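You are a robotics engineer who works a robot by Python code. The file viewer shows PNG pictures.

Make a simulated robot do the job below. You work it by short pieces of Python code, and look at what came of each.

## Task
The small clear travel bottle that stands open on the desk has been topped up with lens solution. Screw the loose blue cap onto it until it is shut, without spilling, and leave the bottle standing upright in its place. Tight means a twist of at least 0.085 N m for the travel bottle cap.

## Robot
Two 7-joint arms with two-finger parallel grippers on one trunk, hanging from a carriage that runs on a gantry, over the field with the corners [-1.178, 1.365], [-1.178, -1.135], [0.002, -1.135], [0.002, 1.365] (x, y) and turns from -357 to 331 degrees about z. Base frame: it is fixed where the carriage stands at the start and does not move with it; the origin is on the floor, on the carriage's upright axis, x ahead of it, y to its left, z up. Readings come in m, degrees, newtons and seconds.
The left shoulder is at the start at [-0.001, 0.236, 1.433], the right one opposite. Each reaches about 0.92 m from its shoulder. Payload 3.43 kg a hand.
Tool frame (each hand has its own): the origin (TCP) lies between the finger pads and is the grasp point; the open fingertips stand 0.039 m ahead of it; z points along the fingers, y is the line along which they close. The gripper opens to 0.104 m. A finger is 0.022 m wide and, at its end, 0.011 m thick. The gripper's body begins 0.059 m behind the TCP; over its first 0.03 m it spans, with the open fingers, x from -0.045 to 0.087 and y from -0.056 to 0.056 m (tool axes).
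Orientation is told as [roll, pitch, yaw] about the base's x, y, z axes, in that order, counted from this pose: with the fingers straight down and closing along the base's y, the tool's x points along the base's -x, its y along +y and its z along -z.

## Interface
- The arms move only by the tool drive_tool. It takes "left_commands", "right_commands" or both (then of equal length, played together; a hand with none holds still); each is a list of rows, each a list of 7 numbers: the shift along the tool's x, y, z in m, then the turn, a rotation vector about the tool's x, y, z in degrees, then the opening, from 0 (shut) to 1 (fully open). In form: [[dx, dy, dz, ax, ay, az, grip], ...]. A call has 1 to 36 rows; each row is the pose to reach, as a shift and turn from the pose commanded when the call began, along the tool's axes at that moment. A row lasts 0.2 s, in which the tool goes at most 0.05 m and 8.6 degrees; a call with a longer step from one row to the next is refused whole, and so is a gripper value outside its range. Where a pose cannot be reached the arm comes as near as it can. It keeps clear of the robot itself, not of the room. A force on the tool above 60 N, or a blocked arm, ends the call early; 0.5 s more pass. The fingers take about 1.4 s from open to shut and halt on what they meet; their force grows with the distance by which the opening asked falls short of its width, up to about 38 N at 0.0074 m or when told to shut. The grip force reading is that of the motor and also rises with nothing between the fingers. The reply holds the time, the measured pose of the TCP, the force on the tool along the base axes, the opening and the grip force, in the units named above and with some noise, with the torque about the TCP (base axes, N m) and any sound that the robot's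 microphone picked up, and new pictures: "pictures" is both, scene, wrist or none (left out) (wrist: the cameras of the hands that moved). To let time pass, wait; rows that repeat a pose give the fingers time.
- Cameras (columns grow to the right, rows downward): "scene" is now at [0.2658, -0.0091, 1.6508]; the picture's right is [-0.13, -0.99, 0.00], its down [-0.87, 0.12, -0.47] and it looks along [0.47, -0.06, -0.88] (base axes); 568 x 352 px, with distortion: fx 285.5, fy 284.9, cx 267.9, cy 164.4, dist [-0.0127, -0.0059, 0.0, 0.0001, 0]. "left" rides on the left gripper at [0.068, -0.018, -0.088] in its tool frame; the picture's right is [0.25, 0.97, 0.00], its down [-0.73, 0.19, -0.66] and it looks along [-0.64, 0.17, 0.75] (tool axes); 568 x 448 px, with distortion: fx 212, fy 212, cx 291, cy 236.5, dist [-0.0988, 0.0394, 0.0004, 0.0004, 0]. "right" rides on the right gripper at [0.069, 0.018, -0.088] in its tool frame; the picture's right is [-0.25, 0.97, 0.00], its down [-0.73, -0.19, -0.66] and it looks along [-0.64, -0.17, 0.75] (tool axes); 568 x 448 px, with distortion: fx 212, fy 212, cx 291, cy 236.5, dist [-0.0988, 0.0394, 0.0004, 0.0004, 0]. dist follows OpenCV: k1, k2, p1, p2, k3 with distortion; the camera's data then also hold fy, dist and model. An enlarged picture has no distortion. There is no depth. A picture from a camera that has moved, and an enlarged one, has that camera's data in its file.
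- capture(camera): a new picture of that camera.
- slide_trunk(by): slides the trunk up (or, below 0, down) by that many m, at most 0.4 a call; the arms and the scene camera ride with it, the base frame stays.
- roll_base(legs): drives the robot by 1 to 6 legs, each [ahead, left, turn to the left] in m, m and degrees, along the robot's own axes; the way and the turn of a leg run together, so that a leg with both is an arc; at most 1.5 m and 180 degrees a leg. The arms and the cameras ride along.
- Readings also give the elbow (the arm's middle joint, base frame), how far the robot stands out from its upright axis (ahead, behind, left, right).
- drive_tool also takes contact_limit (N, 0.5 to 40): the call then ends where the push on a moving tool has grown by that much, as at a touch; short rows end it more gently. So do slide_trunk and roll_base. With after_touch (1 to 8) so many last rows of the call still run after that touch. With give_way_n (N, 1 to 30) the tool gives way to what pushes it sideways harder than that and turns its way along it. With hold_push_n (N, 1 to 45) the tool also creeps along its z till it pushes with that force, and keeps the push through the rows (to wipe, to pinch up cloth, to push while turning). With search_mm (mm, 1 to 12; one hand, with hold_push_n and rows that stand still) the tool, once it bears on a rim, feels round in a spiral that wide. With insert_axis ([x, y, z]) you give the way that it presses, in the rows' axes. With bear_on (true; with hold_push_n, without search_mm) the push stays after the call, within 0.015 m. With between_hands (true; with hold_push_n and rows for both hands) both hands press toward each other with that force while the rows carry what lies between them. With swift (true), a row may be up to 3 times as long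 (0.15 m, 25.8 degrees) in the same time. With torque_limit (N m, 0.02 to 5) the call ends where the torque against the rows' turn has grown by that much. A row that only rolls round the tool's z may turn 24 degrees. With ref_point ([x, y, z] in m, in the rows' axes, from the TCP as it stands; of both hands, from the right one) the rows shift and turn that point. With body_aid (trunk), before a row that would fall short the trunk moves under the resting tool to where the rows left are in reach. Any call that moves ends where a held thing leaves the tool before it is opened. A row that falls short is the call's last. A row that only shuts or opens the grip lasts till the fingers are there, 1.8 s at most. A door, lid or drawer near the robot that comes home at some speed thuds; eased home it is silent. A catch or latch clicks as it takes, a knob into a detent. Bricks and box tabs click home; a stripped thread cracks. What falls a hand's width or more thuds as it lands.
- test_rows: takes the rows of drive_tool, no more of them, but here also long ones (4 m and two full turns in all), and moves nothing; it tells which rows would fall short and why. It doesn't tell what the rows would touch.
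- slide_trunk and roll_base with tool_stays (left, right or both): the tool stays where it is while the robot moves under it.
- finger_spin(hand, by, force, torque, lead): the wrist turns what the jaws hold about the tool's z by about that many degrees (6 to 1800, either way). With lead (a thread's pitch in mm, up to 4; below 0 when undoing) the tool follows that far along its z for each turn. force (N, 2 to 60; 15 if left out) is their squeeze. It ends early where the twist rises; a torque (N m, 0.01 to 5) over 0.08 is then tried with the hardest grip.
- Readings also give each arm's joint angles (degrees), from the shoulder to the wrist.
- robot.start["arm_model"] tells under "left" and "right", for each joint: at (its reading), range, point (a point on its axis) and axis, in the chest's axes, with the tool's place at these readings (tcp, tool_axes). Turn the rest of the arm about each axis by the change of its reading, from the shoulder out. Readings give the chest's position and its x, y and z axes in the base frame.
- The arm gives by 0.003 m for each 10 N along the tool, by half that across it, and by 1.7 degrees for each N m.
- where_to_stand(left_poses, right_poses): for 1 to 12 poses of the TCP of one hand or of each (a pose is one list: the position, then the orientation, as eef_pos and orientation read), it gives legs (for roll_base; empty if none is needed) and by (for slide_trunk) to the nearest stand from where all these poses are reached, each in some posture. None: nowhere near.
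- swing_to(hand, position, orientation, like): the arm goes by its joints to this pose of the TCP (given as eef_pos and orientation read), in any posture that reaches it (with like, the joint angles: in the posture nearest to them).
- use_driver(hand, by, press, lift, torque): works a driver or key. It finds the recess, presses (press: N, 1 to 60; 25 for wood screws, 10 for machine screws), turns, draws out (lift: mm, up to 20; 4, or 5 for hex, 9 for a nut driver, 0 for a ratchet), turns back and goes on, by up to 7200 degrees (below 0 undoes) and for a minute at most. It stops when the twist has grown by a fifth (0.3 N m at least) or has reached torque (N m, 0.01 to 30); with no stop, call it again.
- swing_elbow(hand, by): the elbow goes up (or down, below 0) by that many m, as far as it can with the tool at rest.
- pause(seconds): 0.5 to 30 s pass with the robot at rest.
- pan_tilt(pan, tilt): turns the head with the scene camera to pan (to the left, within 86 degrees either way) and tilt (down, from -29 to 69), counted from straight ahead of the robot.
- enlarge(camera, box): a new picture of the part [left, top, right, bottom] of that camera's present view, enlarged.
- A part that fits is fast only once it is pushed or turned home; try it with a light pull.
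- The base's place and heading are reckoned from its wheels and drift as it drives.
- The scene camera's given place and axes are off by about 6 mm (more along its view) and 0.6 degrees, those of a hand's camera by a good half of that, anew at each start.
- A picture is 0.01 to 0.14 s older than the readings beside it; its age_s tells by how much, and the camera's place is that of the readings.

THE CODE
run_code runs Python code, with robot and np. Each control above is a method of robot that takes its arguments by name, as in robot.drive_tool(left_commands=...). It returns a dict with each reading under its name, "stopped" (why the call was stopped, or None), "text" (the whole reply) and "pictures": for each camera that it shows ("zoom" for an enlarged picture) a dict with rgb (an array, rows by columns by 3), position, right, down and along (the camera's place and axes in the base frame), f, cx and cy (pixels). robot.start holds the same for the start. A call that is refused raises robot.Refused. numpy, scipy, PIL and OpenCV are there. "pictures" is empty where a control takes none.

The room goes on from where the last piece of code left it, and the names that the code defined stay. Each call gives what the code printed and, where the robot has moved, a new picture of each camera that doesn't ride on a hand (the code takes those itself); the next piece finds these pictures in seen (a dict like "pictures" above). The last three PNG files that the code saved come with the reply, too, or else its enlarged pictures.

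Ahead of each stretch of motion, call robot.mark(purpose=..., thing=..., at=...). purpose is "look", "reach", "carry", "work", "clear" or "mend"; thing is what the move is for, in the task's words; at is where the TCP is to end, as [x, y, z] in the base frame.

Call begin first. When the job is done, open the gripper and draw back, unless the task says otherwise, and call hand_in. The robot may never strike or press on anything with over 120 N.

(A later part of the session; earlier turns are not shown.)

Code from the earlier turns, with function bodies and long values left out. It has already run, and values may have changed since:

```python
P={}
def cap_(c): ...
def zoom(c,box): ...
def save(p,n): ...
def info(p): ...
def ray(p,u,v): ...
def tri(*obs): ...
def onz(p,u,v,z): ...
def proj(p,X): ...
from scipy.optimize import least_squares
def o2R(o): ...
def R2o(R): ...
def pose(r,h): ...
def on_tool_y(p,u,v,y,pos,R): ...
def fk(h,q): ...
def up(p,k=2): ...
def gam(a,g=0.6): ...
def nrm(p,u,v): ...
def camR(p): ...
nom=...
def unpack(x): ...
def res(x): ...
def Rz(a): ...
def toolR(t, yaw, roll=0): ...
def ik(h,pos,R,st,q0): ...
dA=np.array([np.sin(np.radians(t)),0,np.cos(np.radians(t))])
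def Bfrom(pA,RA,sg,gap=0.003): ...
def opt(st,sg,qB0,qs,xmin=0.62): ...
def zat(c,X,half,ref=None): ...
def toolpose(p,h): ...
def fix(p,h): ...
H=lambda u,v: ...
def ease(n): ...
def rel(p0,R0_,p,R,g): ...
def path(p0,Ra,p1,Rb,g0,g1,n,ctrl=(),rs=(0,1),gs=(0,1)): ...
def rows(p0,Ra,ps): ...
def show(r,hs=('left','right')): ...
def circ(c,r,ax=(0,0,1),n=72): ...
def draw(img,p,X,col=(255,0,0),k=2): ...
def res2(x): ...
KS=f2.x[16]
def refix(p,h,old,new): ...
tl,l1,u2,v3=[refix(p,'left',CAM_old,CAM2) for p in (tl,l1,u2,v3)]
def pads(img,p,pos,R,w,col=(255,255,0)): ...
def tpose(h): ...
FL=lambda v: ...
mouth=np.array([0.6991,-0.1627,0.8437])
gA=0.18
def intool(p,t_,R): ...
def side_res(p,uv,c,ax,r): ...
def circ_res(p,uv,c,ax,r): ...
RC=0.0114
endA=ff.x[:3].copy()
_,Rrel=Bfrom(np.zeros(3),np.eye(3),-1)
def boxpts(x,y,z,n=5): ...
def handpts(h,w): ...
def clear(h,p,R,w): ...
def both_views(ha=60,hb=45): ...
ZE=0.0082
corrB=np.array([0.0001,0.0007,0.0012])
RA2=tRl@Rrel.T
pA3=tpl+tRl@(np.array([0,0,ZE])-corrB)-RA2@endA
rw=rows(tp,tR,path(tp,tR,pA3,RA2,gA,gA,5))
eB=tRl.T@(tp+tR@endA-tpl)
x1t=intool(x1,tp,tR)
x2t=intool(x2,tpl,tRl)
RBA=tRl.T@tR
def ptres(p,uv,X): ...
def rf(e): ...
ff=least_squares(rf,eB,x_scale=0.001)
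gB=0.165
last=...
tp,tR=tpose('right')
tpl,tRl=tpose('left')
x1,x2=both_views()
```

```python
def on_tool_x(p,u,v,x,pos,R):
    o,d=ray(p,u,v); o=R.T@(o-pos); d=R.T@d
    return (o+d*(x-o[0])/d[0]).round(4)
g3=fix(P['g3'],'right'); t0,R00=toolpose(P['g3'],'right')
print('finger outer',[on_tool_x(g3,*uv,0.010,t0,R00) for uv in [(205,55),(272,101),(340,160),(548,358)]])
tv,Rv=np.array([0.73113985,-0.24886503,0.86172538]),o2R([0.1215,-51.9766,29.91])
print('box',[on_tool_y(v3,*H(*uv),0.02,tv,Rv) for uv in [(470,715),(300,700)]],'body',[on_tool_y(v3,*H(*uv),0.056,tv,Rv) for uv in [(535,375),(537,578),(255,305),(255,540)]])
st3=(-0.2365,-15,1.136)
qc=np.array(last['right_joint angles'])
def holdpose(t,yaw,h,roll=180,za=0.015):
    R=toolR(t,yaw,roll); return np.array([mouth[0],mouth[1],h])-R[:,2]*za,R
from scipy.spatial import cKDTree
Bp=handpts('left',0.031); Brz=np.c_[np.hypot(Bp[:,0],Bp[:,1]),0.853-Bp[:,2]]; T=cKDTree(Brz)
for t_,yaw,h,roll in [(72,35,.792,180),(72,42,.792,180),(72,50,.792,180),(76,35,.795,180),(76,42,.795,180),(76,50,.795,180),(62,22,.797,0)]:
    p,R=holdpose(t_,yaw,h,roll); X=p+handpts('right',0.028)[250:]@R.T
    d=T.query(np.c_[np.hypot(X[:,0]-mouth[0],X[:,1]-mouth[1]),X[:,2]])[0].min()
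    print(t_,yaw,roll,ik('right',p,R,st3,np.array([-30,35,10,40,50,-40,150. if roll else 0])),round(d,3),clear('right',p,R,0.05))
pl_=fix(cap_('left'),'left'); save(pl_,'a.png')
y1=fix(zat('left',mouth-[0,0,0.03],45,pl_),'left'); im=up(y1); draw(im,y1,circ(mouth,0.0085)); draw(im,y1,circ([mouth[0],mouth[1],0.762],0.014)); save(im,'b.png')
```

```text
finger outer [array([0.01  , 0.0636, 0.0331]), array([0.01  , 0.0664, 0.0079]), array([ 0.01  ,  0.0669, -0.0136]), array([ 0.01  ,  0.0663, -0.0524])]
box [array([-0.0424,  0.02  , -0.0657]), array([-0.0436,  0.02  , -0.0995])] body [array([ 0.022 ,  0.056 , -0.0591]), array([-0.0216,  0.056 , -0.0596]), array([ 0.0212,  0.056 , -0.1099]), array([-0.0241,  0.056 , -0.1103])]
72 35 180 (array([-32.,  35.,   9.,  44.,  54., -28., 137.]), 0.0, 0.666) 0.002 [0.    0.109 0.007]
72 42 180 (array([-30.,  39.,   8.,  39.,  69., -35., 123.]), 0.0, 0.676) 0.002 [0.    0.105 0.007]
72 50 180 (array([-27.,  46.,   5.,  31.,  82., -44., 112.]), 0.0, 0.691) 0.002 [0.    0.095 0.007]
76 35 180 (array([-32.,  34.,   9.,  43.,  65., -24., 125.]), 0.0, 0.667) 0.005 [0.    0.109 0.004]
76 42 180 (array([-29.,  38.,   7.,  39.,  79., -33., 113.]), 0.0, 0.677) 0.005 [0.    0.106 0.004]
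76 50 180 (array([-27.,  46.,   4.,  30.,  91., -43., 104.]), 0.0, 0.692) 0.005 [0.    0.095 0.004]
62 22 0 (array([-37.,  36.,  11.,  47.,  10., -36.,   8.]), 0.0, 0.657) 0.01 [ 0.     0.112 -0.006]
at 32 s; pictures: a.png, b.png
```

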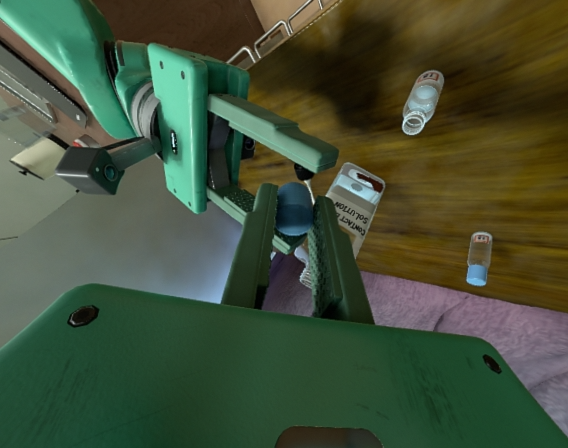

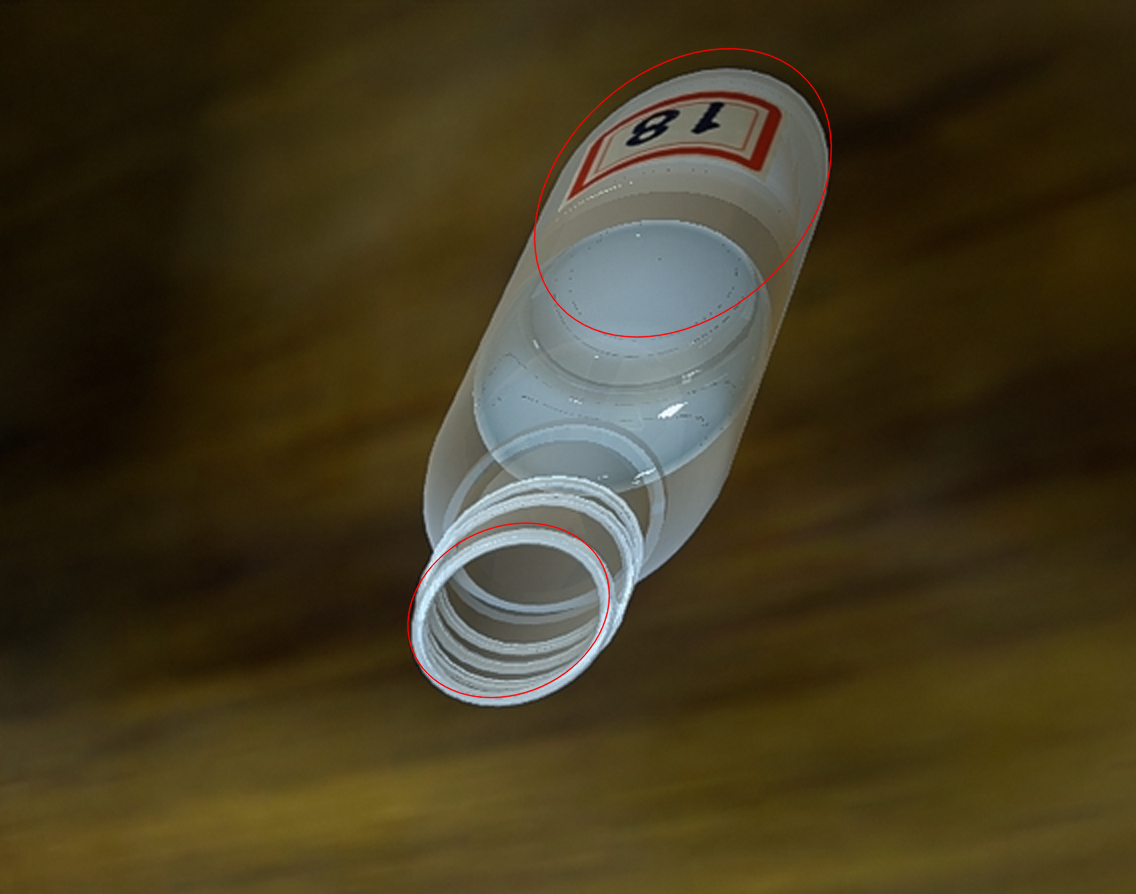

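```python
def handpts(h,w):
    s=1 if h=='right' else -1; dz=-KS*(0.104-w)/2
    camb=[nom[h][0]+nom[h][1]@v for v in boxpts((-.014,.014),(-.014,.014),(-.027,0.0))]
    fl=[np.array([0.042*np.cos(a),0.042*np.sin(a),z]) for a in np.linspace(0,6.28,20) for z in np.linspace(-.26,-.115,10)]
    return np.array(boxpts((-.011,.011),(-w/2-.015,-w/2),(-.06,.039+dz),7)+boxpts((-.011,.011),(w/2,w/2+.015),(-.06,.039+dz),7)+boxpts((-.024,.024),(-.056,.056),(-.115,-.059),7)+boxpts((-.045,-.024),(-.02,.02),(-.105,-.065))+camb+fl)
mouth=np.array([0.6993,-0.1625,0.8441])
pH,RH=holdpose(75,42,0.7955,180,0.015)
N=18
psA=path(tp,tR,pH,RH,0.5,0.5,N-3,ctrl=[tp-0.04*tR[:,2]+[0,0,-0.04],pH-0.075*RH[:,2]+[0,0,0.0]],rs=(0.1,0.75)); psA+= [psA[-1]]*3
RIM=0.0323
RS=toolR(0,-10); pS=mouth+[0,0,0.013+RIM]
psB=[(tpl,tRl,gB)]*5+path(tpl,tRl,pS,RS,gB,gB,N-5,ctrl=[pS+[0,0,0.07]],rs=(0,0.85))
for (p,R,g),(p2,R2,g2) in zip(psA,psB):
    XA=p+handpts('right',0.052)@R.T; XB=p2+np.vstack([handpts('left',0.023),circ([0,0,RIM],RC)])@R2.T
    print(p.round(3),clear('right',p,R,0.052),clear('left',p2,R2,0.023),round(cKDTree(XB).query(XA)[0].min(),3))
rwA=rows(tp,tR,psA); rwB=rows(tpl,tRl,psB)
print(robot.test_rows(left_commands=rwB,right_commands=rwA)['text'])
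```

```text
[ 0.653 -0.219  0.964] [0.107 0.106 0.105] [0.121 0.144 0.204] 0.013
[ 0.651 -0.223  0.957] [0.101 0.109 0.097] [0.121 0.144 0.204] 0.01
[ 0.648 -0.226  0.947] [0.094 0.109 0.092] [0.121 0.144 0.204] 0.01
[ 0.645 -0.229  0.934] [0.086 0.109 0.091] [0.121 0.144 0.204] 0.023
[ 0.643 -0.231  0.919] [0.075 0.108 0.089] [0.121 0.144 0.204] 0.039
[ 0.643 -0.23   0.901] [0.062 0.108 0.086] [0.118 0.144 0.201] 0.055
[ 0.643 -0.227  0.882] [0.051 0.108 0.074] [0.114 0.144 0.196] 0.07
[ 0.645 -0.222  0.864] [0.042 0.109 0.061] [0.107 0.142 0.19 ] 0.085
[ 0.65  -0.215  0.847] [0.034 0.11  0.05 ] [0.1   0.139 0.183] 0.082
[ 0.655 -0.207  0.832] [0.024 0.111 0.041] [0.091 0.135 0.174] 0.072
[ 0.662 -0.199  0.82 ] [0.016 0.111 0.031] [0.082 0.133 0.165] 0.065
[ 0.67  -0.19   0.811] [0.012 0.112 0.022] [0.072 0.129 0.155] 0.058
[ 0.677 -0.183  0.805] [0.011 0.112 0.016] [0.062 0.119 0.144] 0.05
[ 0.684 -0.177  0.801] [0.011 0.108 0.013] [0.052 0.11  0.134] 0.044
[ 0.689 -0.172  0.799] [0.011 0.106 0.011] [0.042 0.103 0.125] 0.04
[ 0.689 -0.172  0.799] [0.011 0.106 0.011] [0.033 0.102 0.116] 0.042
[ 0.689 -0.172  0.799] [0.011 0.106 0.011] [0.025 0.102 0.108] 0.041
[ 0.689 -0.172  0.799] [0.011 0.106 0.011] [0.02  0.102 0.103] 0.037
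rows 18 max step [0.019 5.936]
rows 18 max step [0.013 5.884]
every row is in reach
at 32 s; pictures: scene
```

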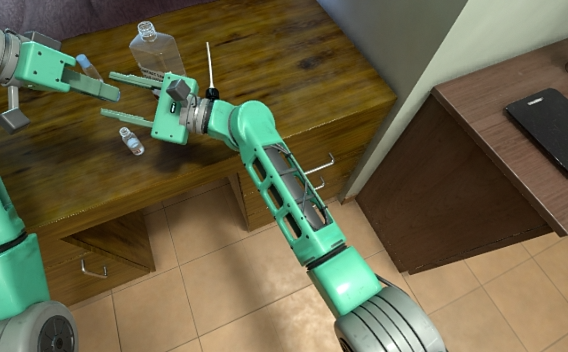

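```python
robot.mark(purpose='carry',thing='loose blue cap',at=FL(pS))
last=robot.drive_tool(left_commands=rwB,right_commands=rwA,pictures='none'); show(last)
tp,tR=tpose('right'); tpl,tRl=tpose('left'); print(tp,pH,tpl,pS,R2o(tRl),tR[:,1])
pr_=fix(cap_('right'),'right'); pl_=fix(cap_('left'),'left')
save(np.hstack([pr_['rgb'],pl_['rgb']]),'c.png')
y1=fix(zat('right',mouth-[0,0,0.025],110,pr_),'right'); im=gam(up(y1),.8); draw(im,y1,circ(mouth,0.0085)); draw(im,y1,circ([mouth[0],mouth[1],0.795],0.014)); pads(im,y1,tp,tR,last['right_gripper_width']); draw(im,y1,circ(tpl+tRl[:,2]*RIM,RC));save(im,'a.png')
y2=fix(zat('left',mouth,45,pl_),'left'); im=gam(up(y2),.8); draw(im,y2,circ(mouth,0.0085)); draw(im,y2,circ([mouth[0],mouth[1],0.795],0.014)); pads(im,y2,tp,tR,last['right_gripper_width']);draw(im,y2,circ(tpl+tRl[:,2]*RIM,RC)); save(im,'b.png')
```

```text
t 36.1 stopped: None
  left [0.6988, -0.1649, 0.8904] [0.0, -0.1, -10.1] F [-0.6, -0.3, -0.4] M [0.03, 0.02, 0.0] w 0.0229 22.1 q [1.5, 54.3, 9.3, 47.9, 122.2, 144.8, 126.0]
  right [0.6896, -0.1719, 0.802] [0.2, 74.8, -138.1] F [0.3, 0.5, -0.6] M [0.01, -0.01, 0.01] w 0.0518 0.0 q [-29.6, 36.4, 16.9, 29.9, 78.6, -32.5, 112.6]
  chest [-0.001, -0.2362, 1.1364] [-0.0018, -0.2398, -15.3]
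  >> left joints allow a turn about the tool's z of: [310.0, -40.0]
  >> right joints allow a turn about the tool's z of: [80.0, -290.0]
[ 0.68945893 -0.17121711  0.80060987] [ 0.68853266 -0.17219496  0.79938229] [ 0.69802868 -0.16361617  0.89178165] [ 0.6993 -0.1625  0.8894] [ 0.17684526  0.06267315 -9.85171986] [ 0.66571768 -0.74619333  0.00393396]
at 36 s; pictures: scene, c.png, a.png, b.png
```

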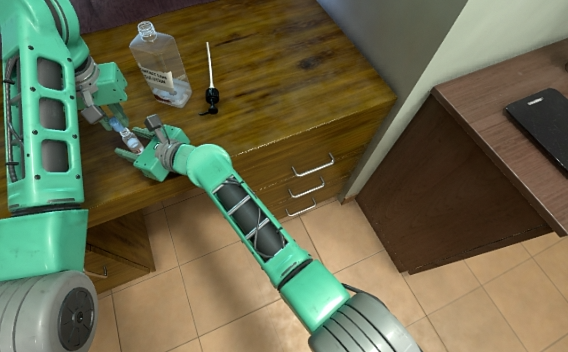

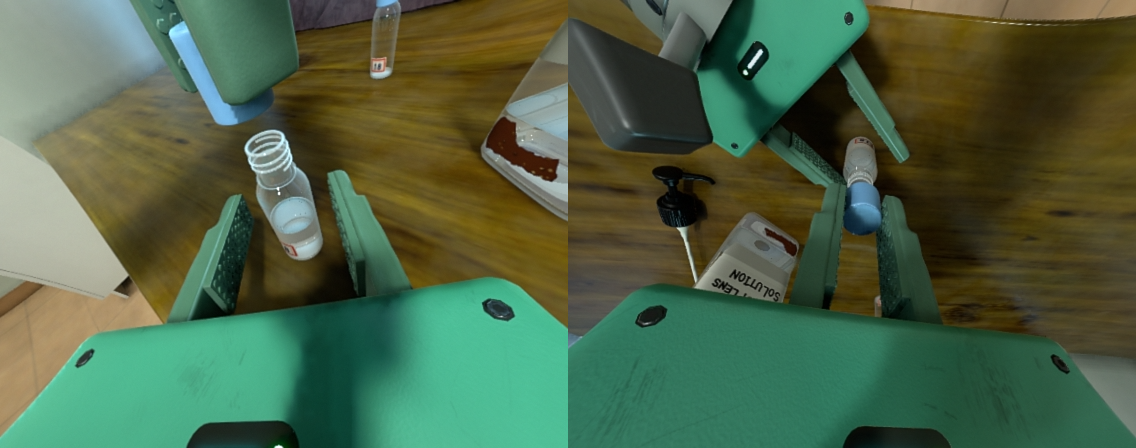

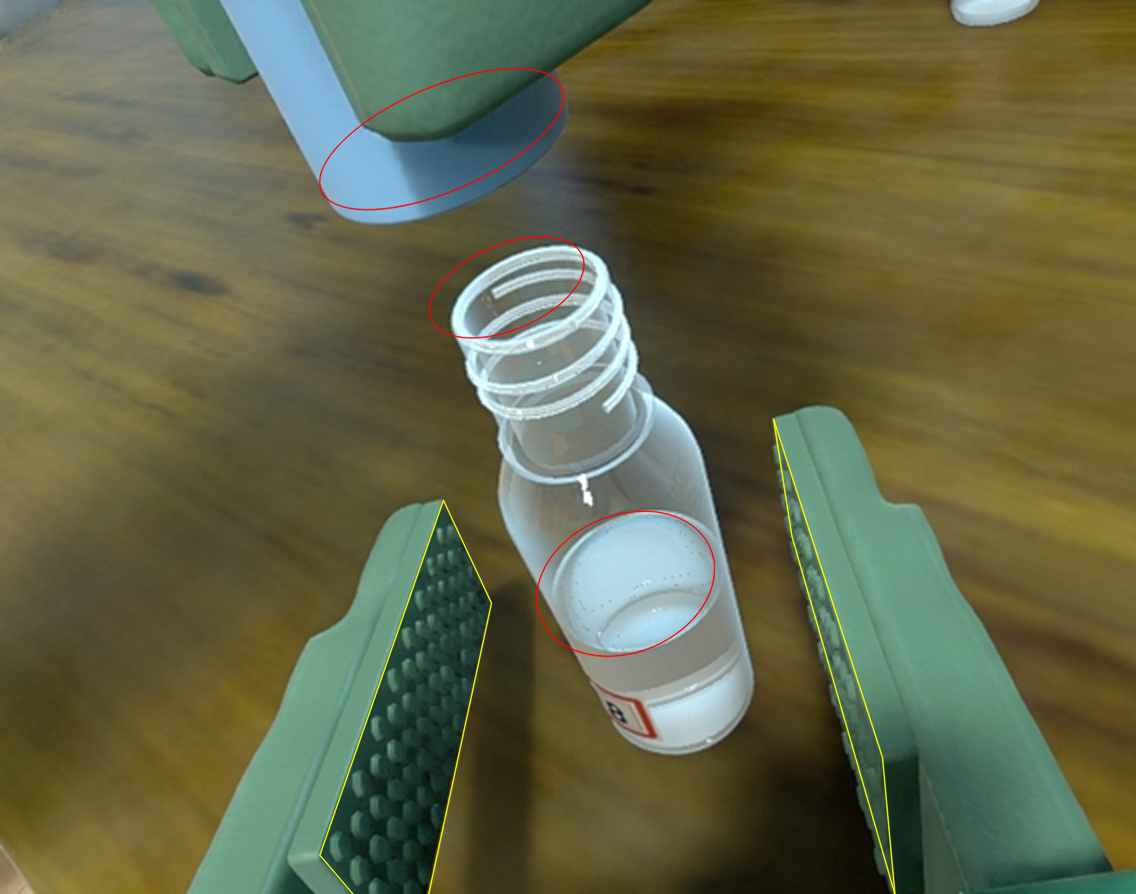

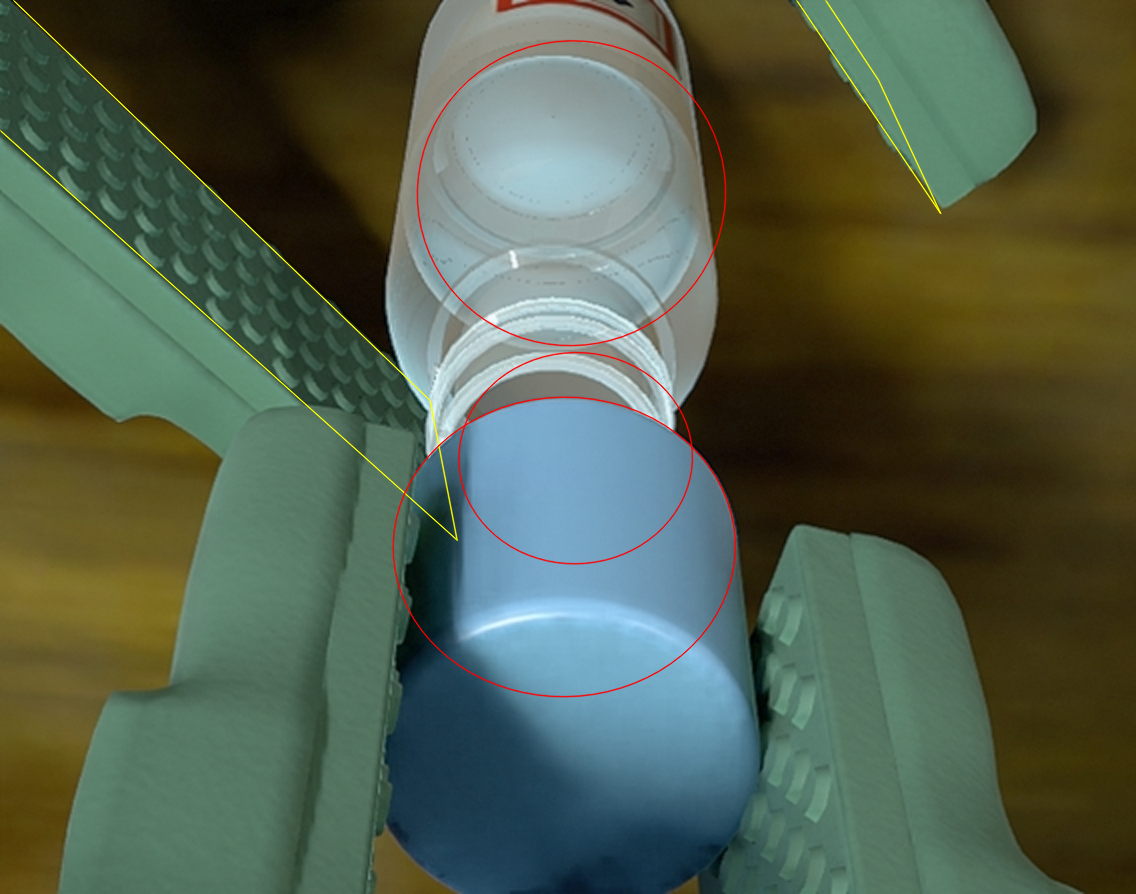

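```python
Zv=np.array([0,0,1.])
def rf(x):
    c=np.array([x[0],x[1],x[2]])
    r=[side_res(y1,uv,c,Zv,x[3]) for uv in [(512,537),(577,652),(713,495),(742,630)]]
    r+=[side_res(y2,uv,c,Zv,x[3])*0.5 for uv in [(408,110),(390,255),(694,110),(714,255)]]
    r+=[circ_res(y1,uv,c,Zv,x[4]) for uv in [(451,322),(560,244),(500,261),(609,276),(505,355),(560,338)]]
    return np.array(r)*1000
ff=least_squares(rf,np.r_[mouth,0.014,0.0085],x_scale=0.001); print(ff.x.round(4),ff.fun.round(2))
bA=tR.T@(np.array([ff.x[0],ff.x[1],0.797])-tp); print(bA)
dy=float(bA[1])
if abs(dy)<0.003:
    gH=float((2*ff.x[3]-0.005)/0.104)
    robot.mark(purpose='reach',thing='small clear travel bottle',at=FL(tp+tR[:,1]*dy))
    last=robot.drive_tool(right_commands=[[0,dy,0,0,0,0,0.42],[0,dy,0,0,0,0,0.34],[0,dy,0,0,0,0,0.28],[0,dy,0,0,0,0,gH]],pictures='none'); show(last)
def views(h1=60,h2=35):
    global tp,tR,tpl,tRl
    tp,tR=tpose('right'); tpl,tRl=tpose('left')
    pr_=fix(cap_('right'),'right'); pl_=fix(cap_('left'),'left')
    a=fix(zat('right',mouth+[0,0,0.002],h1,pr_),'right'); b=fix(zat('left',mouth,h2,pl_),'left'); c=zat('scene',mouth+[0.006,0,0],14)
    for p,n in ((a,'a.png'),(b,'b.png'),(c,'c.png')): save(gam(up(p),.85),n)
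    return a,b,c
y1,y2,y3=views()
```

```text
[ 0.7006 -0.1641  0.8422  0.0138  0.009 ] [-0.   -0.37  0.18 -0.1   0.23  0.07  0.17  0.12  0.04 -0.15 -0.2   0.41
 -0.31 -0.17]
[-0.00010195  0.00213907  0.01352822]
t 37.7 stopped: None
  left [0.6986, -0.1648, 0.89] [0.0, -0.1, -10.1] F [0.4, -0.5, 0.9] M [0.01, -0.01, -0.04] w 0.0229 22.5 q [1.5, 54.2, 9.3, 47.9, 122.2, 144.9, 126.0]
  right [0.6906, -0.175, 0.8019] [0.2, 74.8, -138.1] F [0.3, 0.9, -0.3] M [0.02, -0.06, -0.03] w 0.0277 22.1 q [-29.4, 37.1, 16.2, 29.6, 79.2, -32.6, 112.0]
  chest [-0.001, -0.2362, 1.1364] [-0.0018, -0.2398, -15.3]
  >> left_mean force: [0.06, -0.08, 0.27]
  >> right_mean force: [0.06, -0.4, 0.14]
  >> right joints allow a turn about the tool's z of: [80.0, -290.0]
at 38 s; pictures: scene, a.png, b.png, c.png
```

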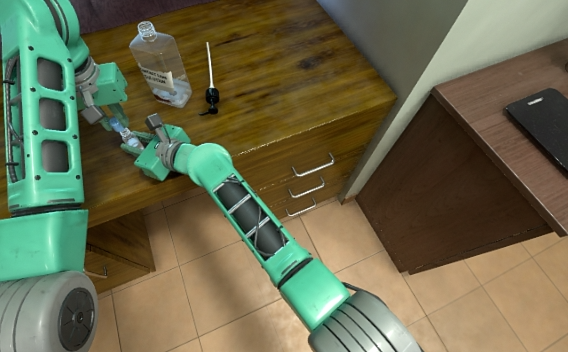

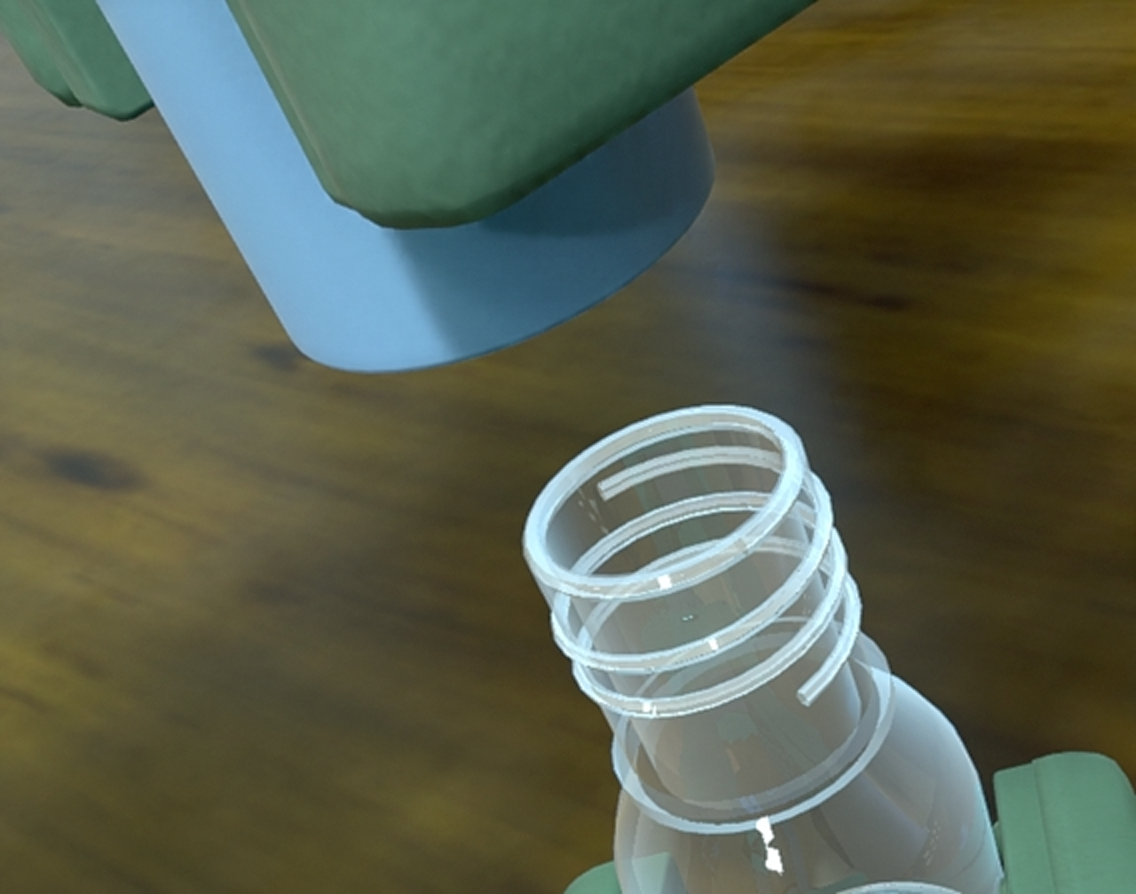

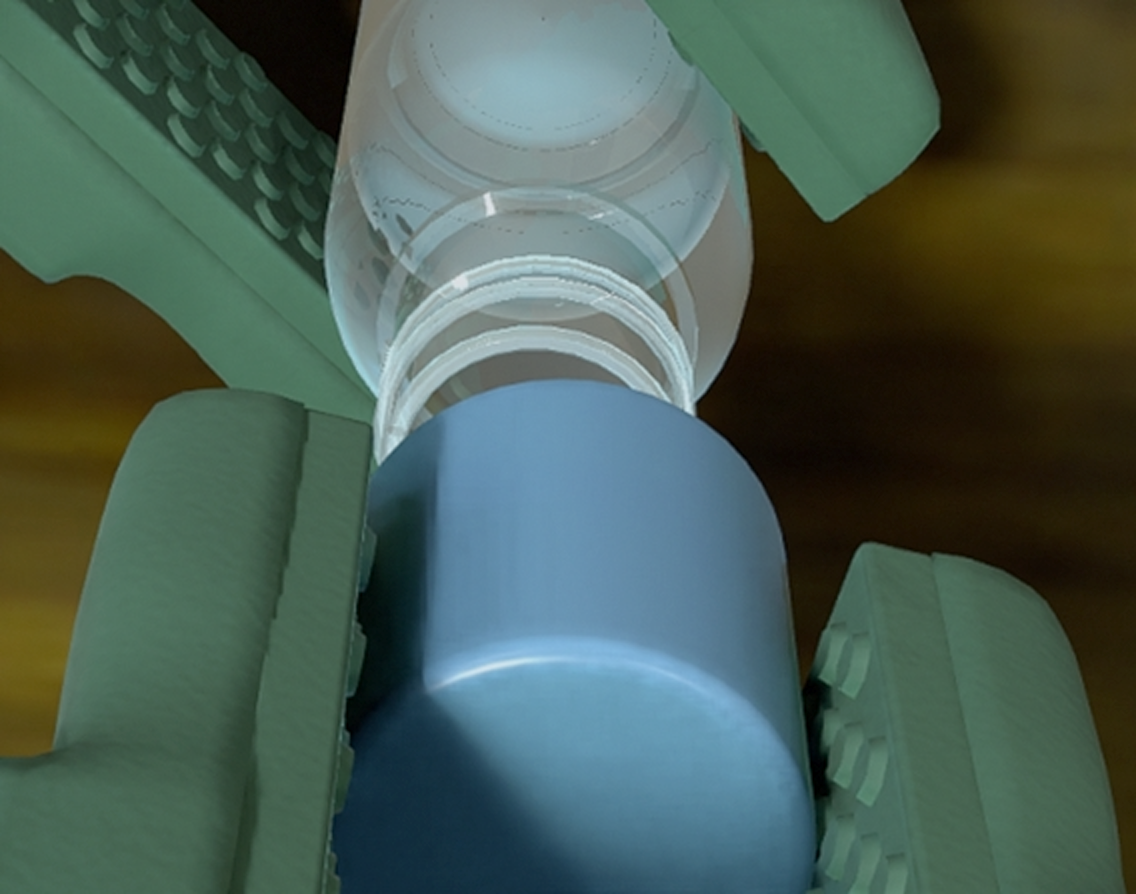

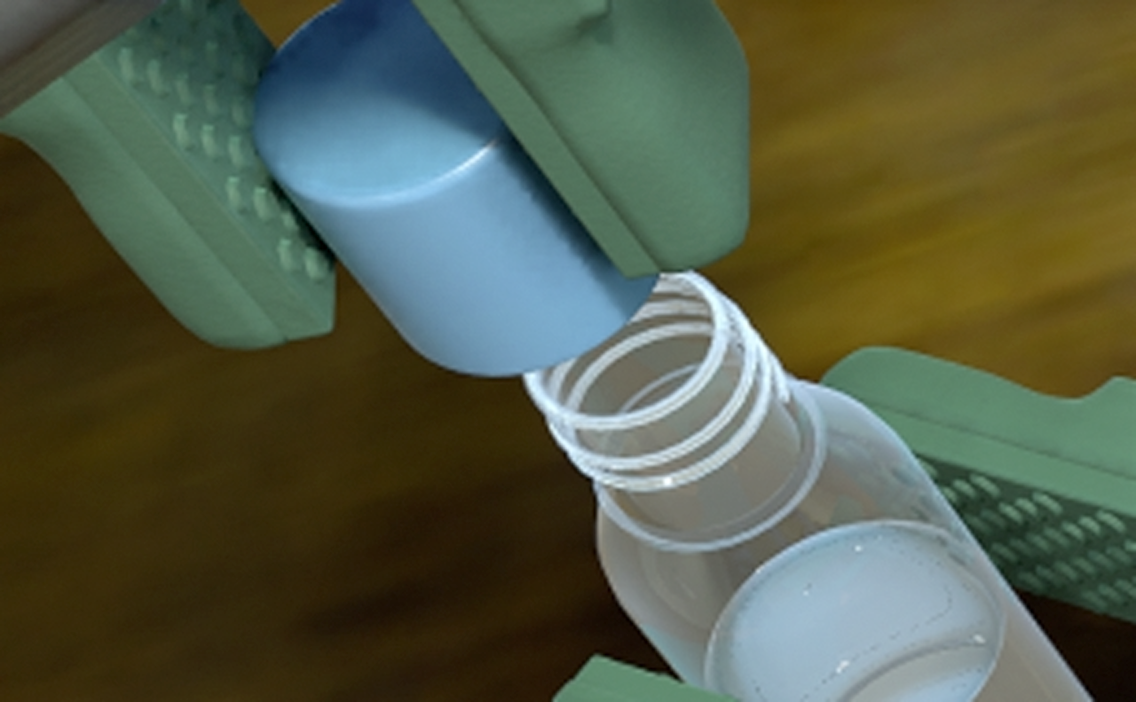

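```python
def sh(p,d):
    q=dict(p); q['position']=p['position']+d; return q
O={ 'a':dict(cs=[(110,22),(200,183),(285,332),(700,105),(712,150)],cr=[(370,373),(450,363),(550,329),(650,266),(700,211)],m=[(523,545),(548,484),(630,424),(725,404),(803,450),(605,598),(700,575)],col=[(735,833),(660,817),(850,773),(893,690),(612,750)],bs=[]),
    'b':dict(cs=[(789,580),(800,670)],cr=[(570,379),(480,395),(410,434),(660,398),(740,456)],m=[(535,324),(470,338),(610,344)],col=[(535,186),(440,219),(640,228)],bs=[(357,20),(331,190),(749,200)]),
    'c':dict(cs=[(300,212),(350,279),(400,335)],cr=[(450,369),(500,377),(580,356),(635,316)],m=[(610,431),(680,408),(729,325),(540,408)],col=[(695,552),(770,524),(826,435),(630,534)],bs=[(680,672),(620,594),(930,475)])}
def rf(x):
    m,c=x[:3],x[3:6]; rm,rcol,hcol,rcap,rb=x[6:11]; r=[]
    for k,p in (('a',y1),('b',sh(y2,x[11:14])),('c',sh(y3,x[14:17]))):
        o=O[k]
        r+=[side_res(p,uv,c,Zv,rcap) for uv in o['cs']]+[circ_res(p,uv,c,Zv,rcap-0.0001) for uv in o['cr']]
        r+=[circ_res(p,uv,m,Zv,rm) for uv in o['m']]+[circ_res(p,uv,m-Zv*hcol,Zv,rcol) for uv in o['col']]+[side_res(p,uv,m,Zv,rb) for uv in o['bs']]
    r=list(np.array(r)/0.00012)
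    r+=list(x[11:14]/0.0015)+list(x[14:17]/0.008)+[(rcap-RC)/0.0002]
    r+=list((tpl+x[11:14]+tRl@[-0.0002,0,RIM]-c)/0.0005)
    return np.array(r)
ff=least_squares(rf,np.r_[mouth,tpl+tRl[:,2]*RIM,0.0085,0.0098,0.017,RC,0.0138,np.zeros(6)],x_scale=0.001)
print(ff.x.round(4),ff.fun.round(1))
Cv=np.linalg.inv(ff.jac.T@ff.jac); D=np.zeros((3,17));D[:,:3]=np.eye(3);D[:,3:6]=-np.eye(3)
off=ff.x[:3]-ff.x[3:6]; print('mouth - rim',off,np.sqrt(np.diag(D@Cv@D.T)),tRl.T@off)
mfit=ff.x[:3].copy()
# thread pitch: front crossings of the thread
def oncyl(p,uv,c,r):
    o,d=ray(p,*H(*uv)); e=(o-c)[:2]; a=d[:2]@d[:2];b=e@d[:2]; t=(-b-np.sqrt(b*b-a*(e@e-r*r)))/a; X=o+t*d-c
    return round(np.degrees(np.arctan2(X[1],X[0]))),round(X[2],4)
print([oncyl(y1,uv,mfit,0.009) for uv in [(714,645),(738,688),(806,697)]])
```

```text
[ 7.004e-01 -1.670e-01  8.445e-01  6.983e-01 -1.653e-01  8.597e-01
  8.800e-03  9.700e-03  1.680e-02  1.140e-02  1.360e-02  3.000e-04
 -2.200e-03  6.000e-04  3.300e-03  1.600e-03 -9.500e-03] [-1.4 -0.5 -0.1  0.1 -0.6  0.1 -0.  -0.4 -0.   0.4  1.7  0.  -1.7 -1.1
  0.9 -0.7 -0.9 -3.4  1.4  0.1 -0.1 -2.5 -0.7 -1.  -0.4 -0.4 -1.3  0.
  0.6 -1.3 -0.4 -0.5  0.6  2.   2.1  0.1  0.1  3.9  0.4  2.7  0.6  0.2
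 -0.2  0.6  0.5 -0.5 -0.4  2.3  0.3 -2.1  0.   0.4  0.2 -1.8 -3.7  1.4
  0.2 -1.5  0.4  0.4  0.2 -1.2  0.1  0.1 -0.5  0.2]
mouth - rim [ 0.00205487 -0.00161461 -0.01522985] [1.10744690e-04 8.12472152e-05 1.65877653e-04] [-0.00232141 -0.0012835   0.01522305]
[(-127, np.float64(-0.0043)), (-125, np.float64(-0.0075)), (-102, np.float64(-0.0104))]
at 38 s; pictures: none, as the robot has not moved
```

```python
d=tRl.T@off
rw=[[float(d[0]*a),float(d[1]*a),float((d[2]-0.002)*b),0,0,0,gB] for a,b in ((0.5,0.25),(0.9,0.6),(1,0.88),(1,1))]
robot.mark(purpose='carry',thing='loose blue cap',at=FL(tpl+off))
last=robot.drive_tool(left_commands=rw,pictures='none'); show(last)
xprev=ff.x.copy(); Oprev=O; yprev=(y1,y2,y3)
y1,y2,y3=views(); print(tpl,R2o(tRl))
```

```text
t 38.9 stopped: None
  left [0.7007, -0.1659, 0.876] [0.0, -0.1, -10.1] F [0.5, 0.5, 0.7] M [-0.02, 0.01, 0.05] w 0.0229 21.2 q [1.3, 54.7, 7.2, 47.7, 125.1, 141.2, 128.9]
  right [0.6906, -0.175, 0.8019] [0.2, 74.8, -138.1] F [0.1, 0.2, -0.1] M [0.02, 0.0, 0.0] w 0.0277 21.5 q [-29.4, 37.1, 16.2, 29.6, 79.2, -32.6, 112.0]
  chest [-0.001, -0.2362, 1.1364] [-0.0018, -0.2398, -15.3]
  >> left joints allow a turn about the tool's z of: [310.0, -40.0]
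[ 0.70043408 -0.16589979  0.87547992] [ 0.22855245  0.07807855 -9.98742088]
at 39 s; pictures: scene, a.png, b.png, c.png
```

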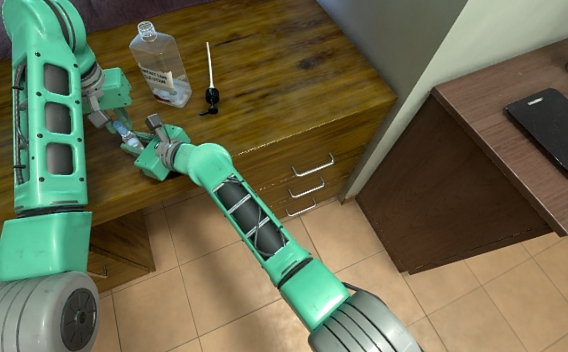

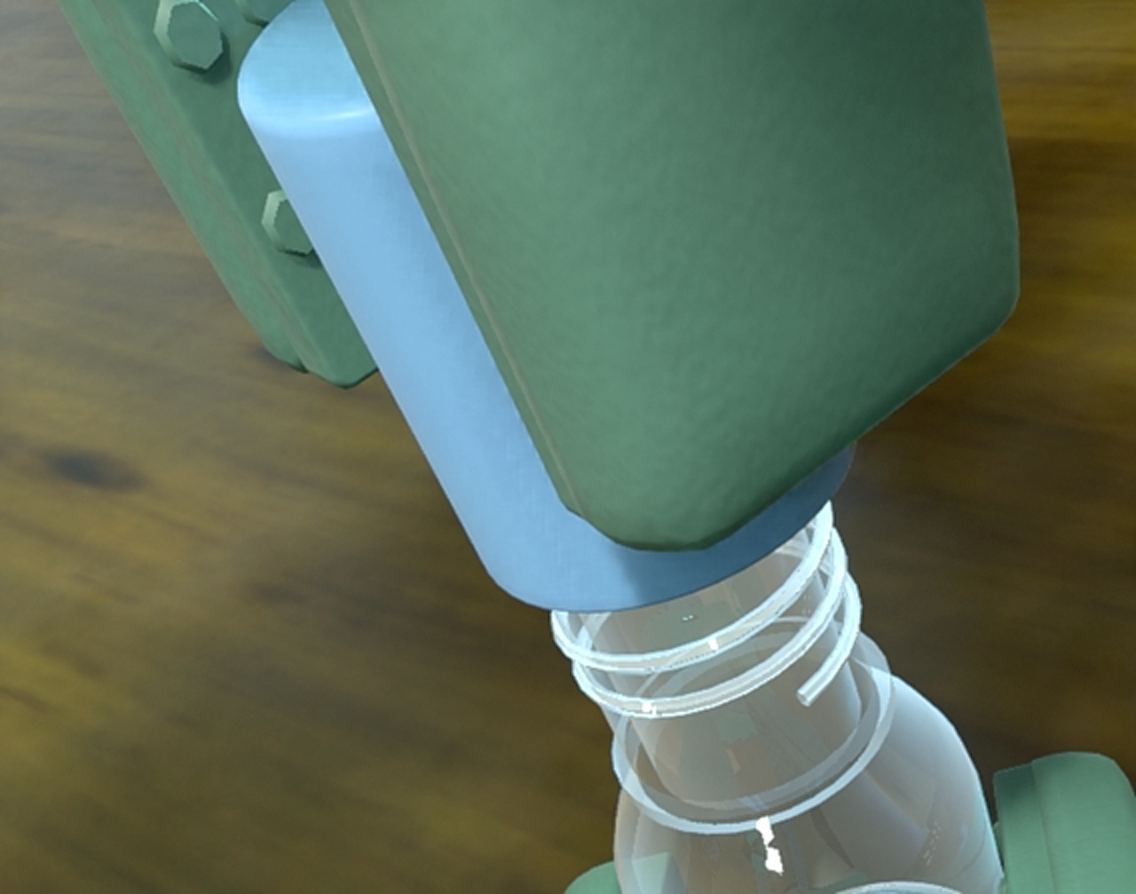

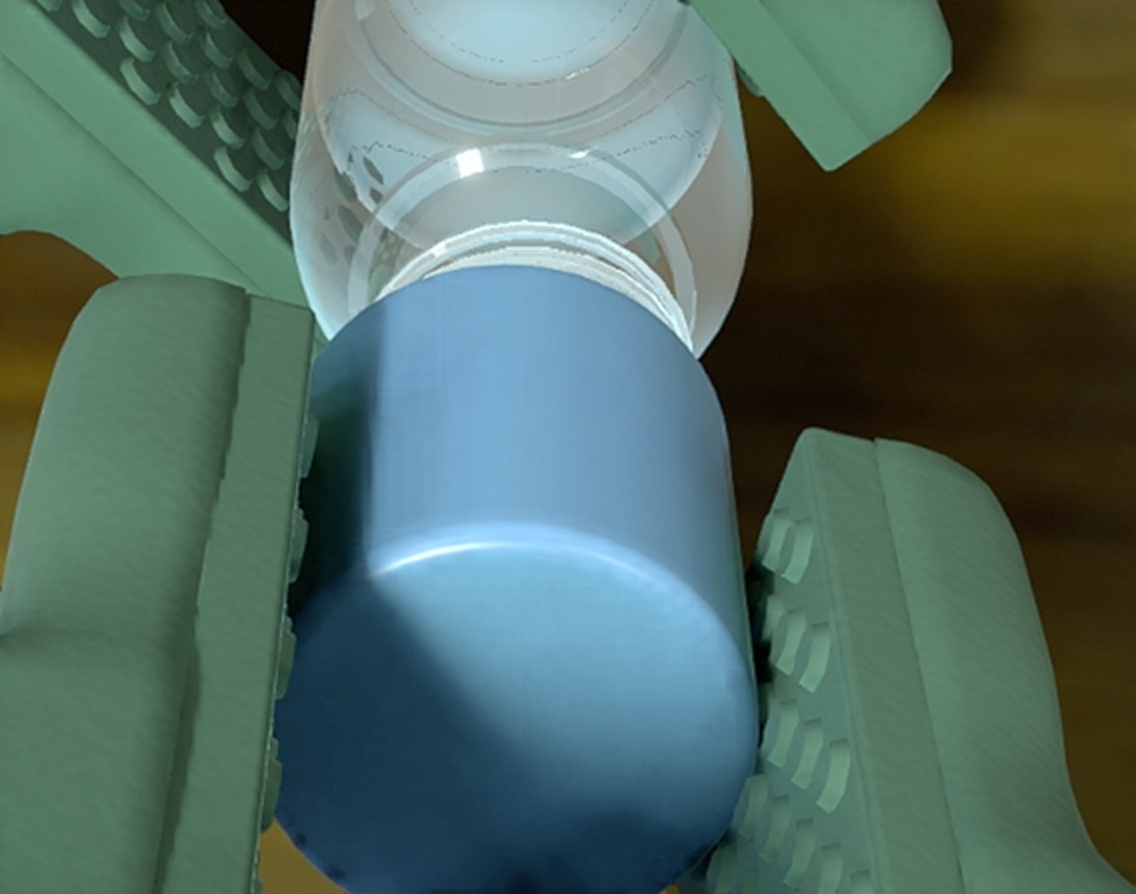

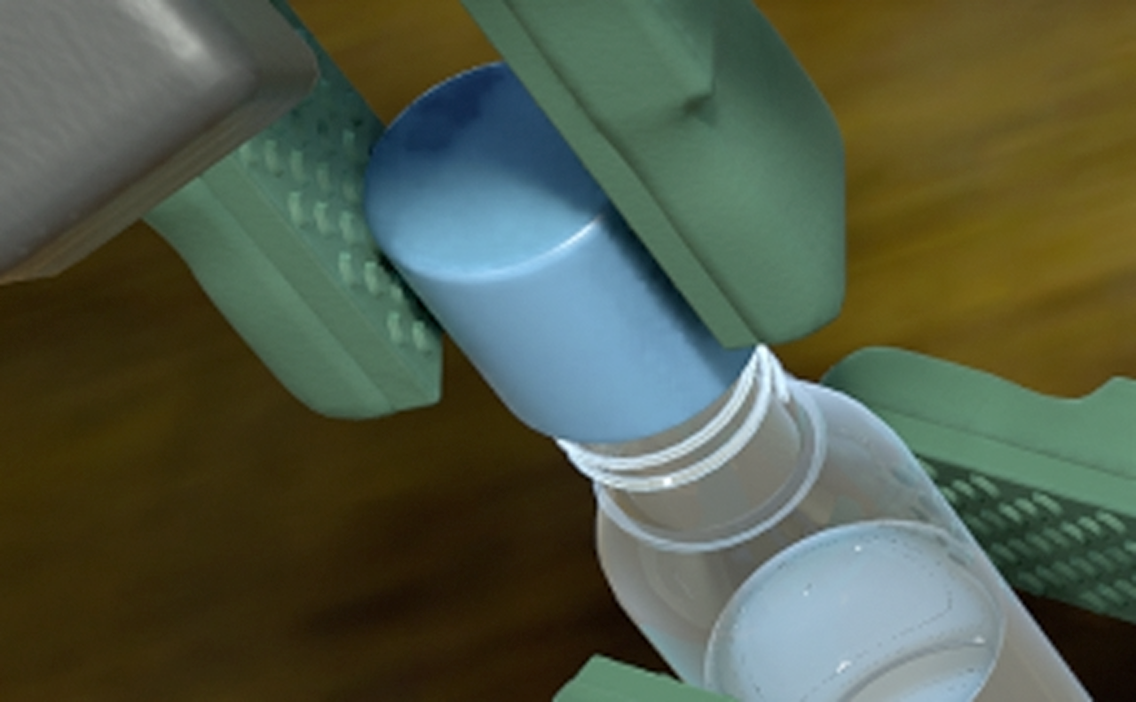

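```python
O={ 'a':dict(Oprev['a'],cs=[(250,130),(380,371),(485,566),(856,445)],cr=[(530,604),(590,612),(700,591),(790,540),(835,493)]),
    'b':dict(cs=[(732,470),(743,560)],cr=[(515,265),(420,281),(350,322),(610,287),(690,352)],m=[],col=[(520,142),(410,183),(640,194)],bs=[(312,20),(295,150),(748,150)]),
    'c':dict(Oprev['c'],cs=[(410,285),(460,350),(505,407)],cr=[(550,436),(610,444),(680,424),(735,382)])}
ff=least_squares(rf,np.r_[xprev[:3],xprev[:3]+[0,0,.002],xprev[6:]],x_scale=0.001)
print(ff.x.round(4),ff.fun.round(1))
off=ff.x[:3]-ff.x[3:6]; print('mouth - rim',off,tRl.T@off)
```

```text
[ 7.008e-01 -1.662e-01  8.440e-01  7.008e-01 -1.670e-01  8.449e-01
  8.800e-03  9.800e-03  1.700e-02  1.140e-02  1.370e-02  3.000e-04
 -1.400e-03  1.600e-03  0.000e+00  1.100e-03 -5.900e-03] [-0.7 -0.9 -0.9 -1.4  0.8  1.  -0.2 -0.5 -0.7  1.3 -0.2 -1.8 -1.1  0.9
 -1.  -1.1 -3.5  1.1  0.2  0.1 -2.8 -0.4 -0.8 -1.  -1.1 -1.6 -0.6  0.3
  0.3  1.8  3.1 -0.3 -0.1  3.4  0.2  1.5  2.   0.2  0.4  0.9  0.9 -1.
 -1.   2.   0.2 -2.1 -0.1  0.4  0.3 -1.4 -3.4  1.8  0.2 -0.9  1.1  0.
  0.1 -0.7 -0.   0.2 -0.4 -0.2]
mouth - rim [ 1.40992649e-05  7.47534829e-04 -9.14607934e-04] [0.00011451 0.000735   0.0009177 ]
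at 39 s; pictures: none, as the robot has not moved
```

```python
rw=[[0.0001,0.0006,0.001*i,0,0,0,gB] for i in range(1,17)]
robot.mark(purpose='carry',thing='loose blue cap',at=FL(tpl+[0,0.0006,-0.012]))
z_above=last['left_eef_pos'][2]
last=robot.drive_tool(left_commands=rw,contact_limit=2.5,pictures='none'); show(last)
y1,y2,y3=views(); print(tpl,R2o(tRl))
```

```text
t 42.8 stopped: stopped in row 16 (left hand): the force on the tool changed by as much as was asked; the commanded pose now lies on the row's line, as far along as the tool got
  left [0.701, -0.1665, 0.8633] [-0.1, -0.1, -10.1] F [-0.6, -0.5, 0.5] M [-0.06, 0.04, 0.0] w 0.0229 21.9 q [1.4, 54.2, 6.1, 48.1, 126.9, 138.8, 130.6]
  right [0.6906, -0.1749, 0.8019] [0.1, 74.9, -138.2] F [0.5, 1.1, 0.9] M [0.06, 0.02, 0.0] w 0.0277 22.0 q [-29.4, 37.1, 16.1, 29.6, 79.3, -32.6, 111.9]
  chest [-0.001, -0.2362, 1.1364] [-0.0018, -0.2398, -15.3]
  >> left joints allow a turn about the tool's z of: [310.0, -40.0]
  >> stopped in row 16 (left hand): the force on the tool changed by as much as was asked; the commanded pose now lies on the row's line, as far along as the tool got
[ 0.70083561 -0.16454606  0.86367784] [ 0.11245614  0.04861066 -9.87529047]
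at 43 s; pictures: scene, a.png, b.png, c.png
```

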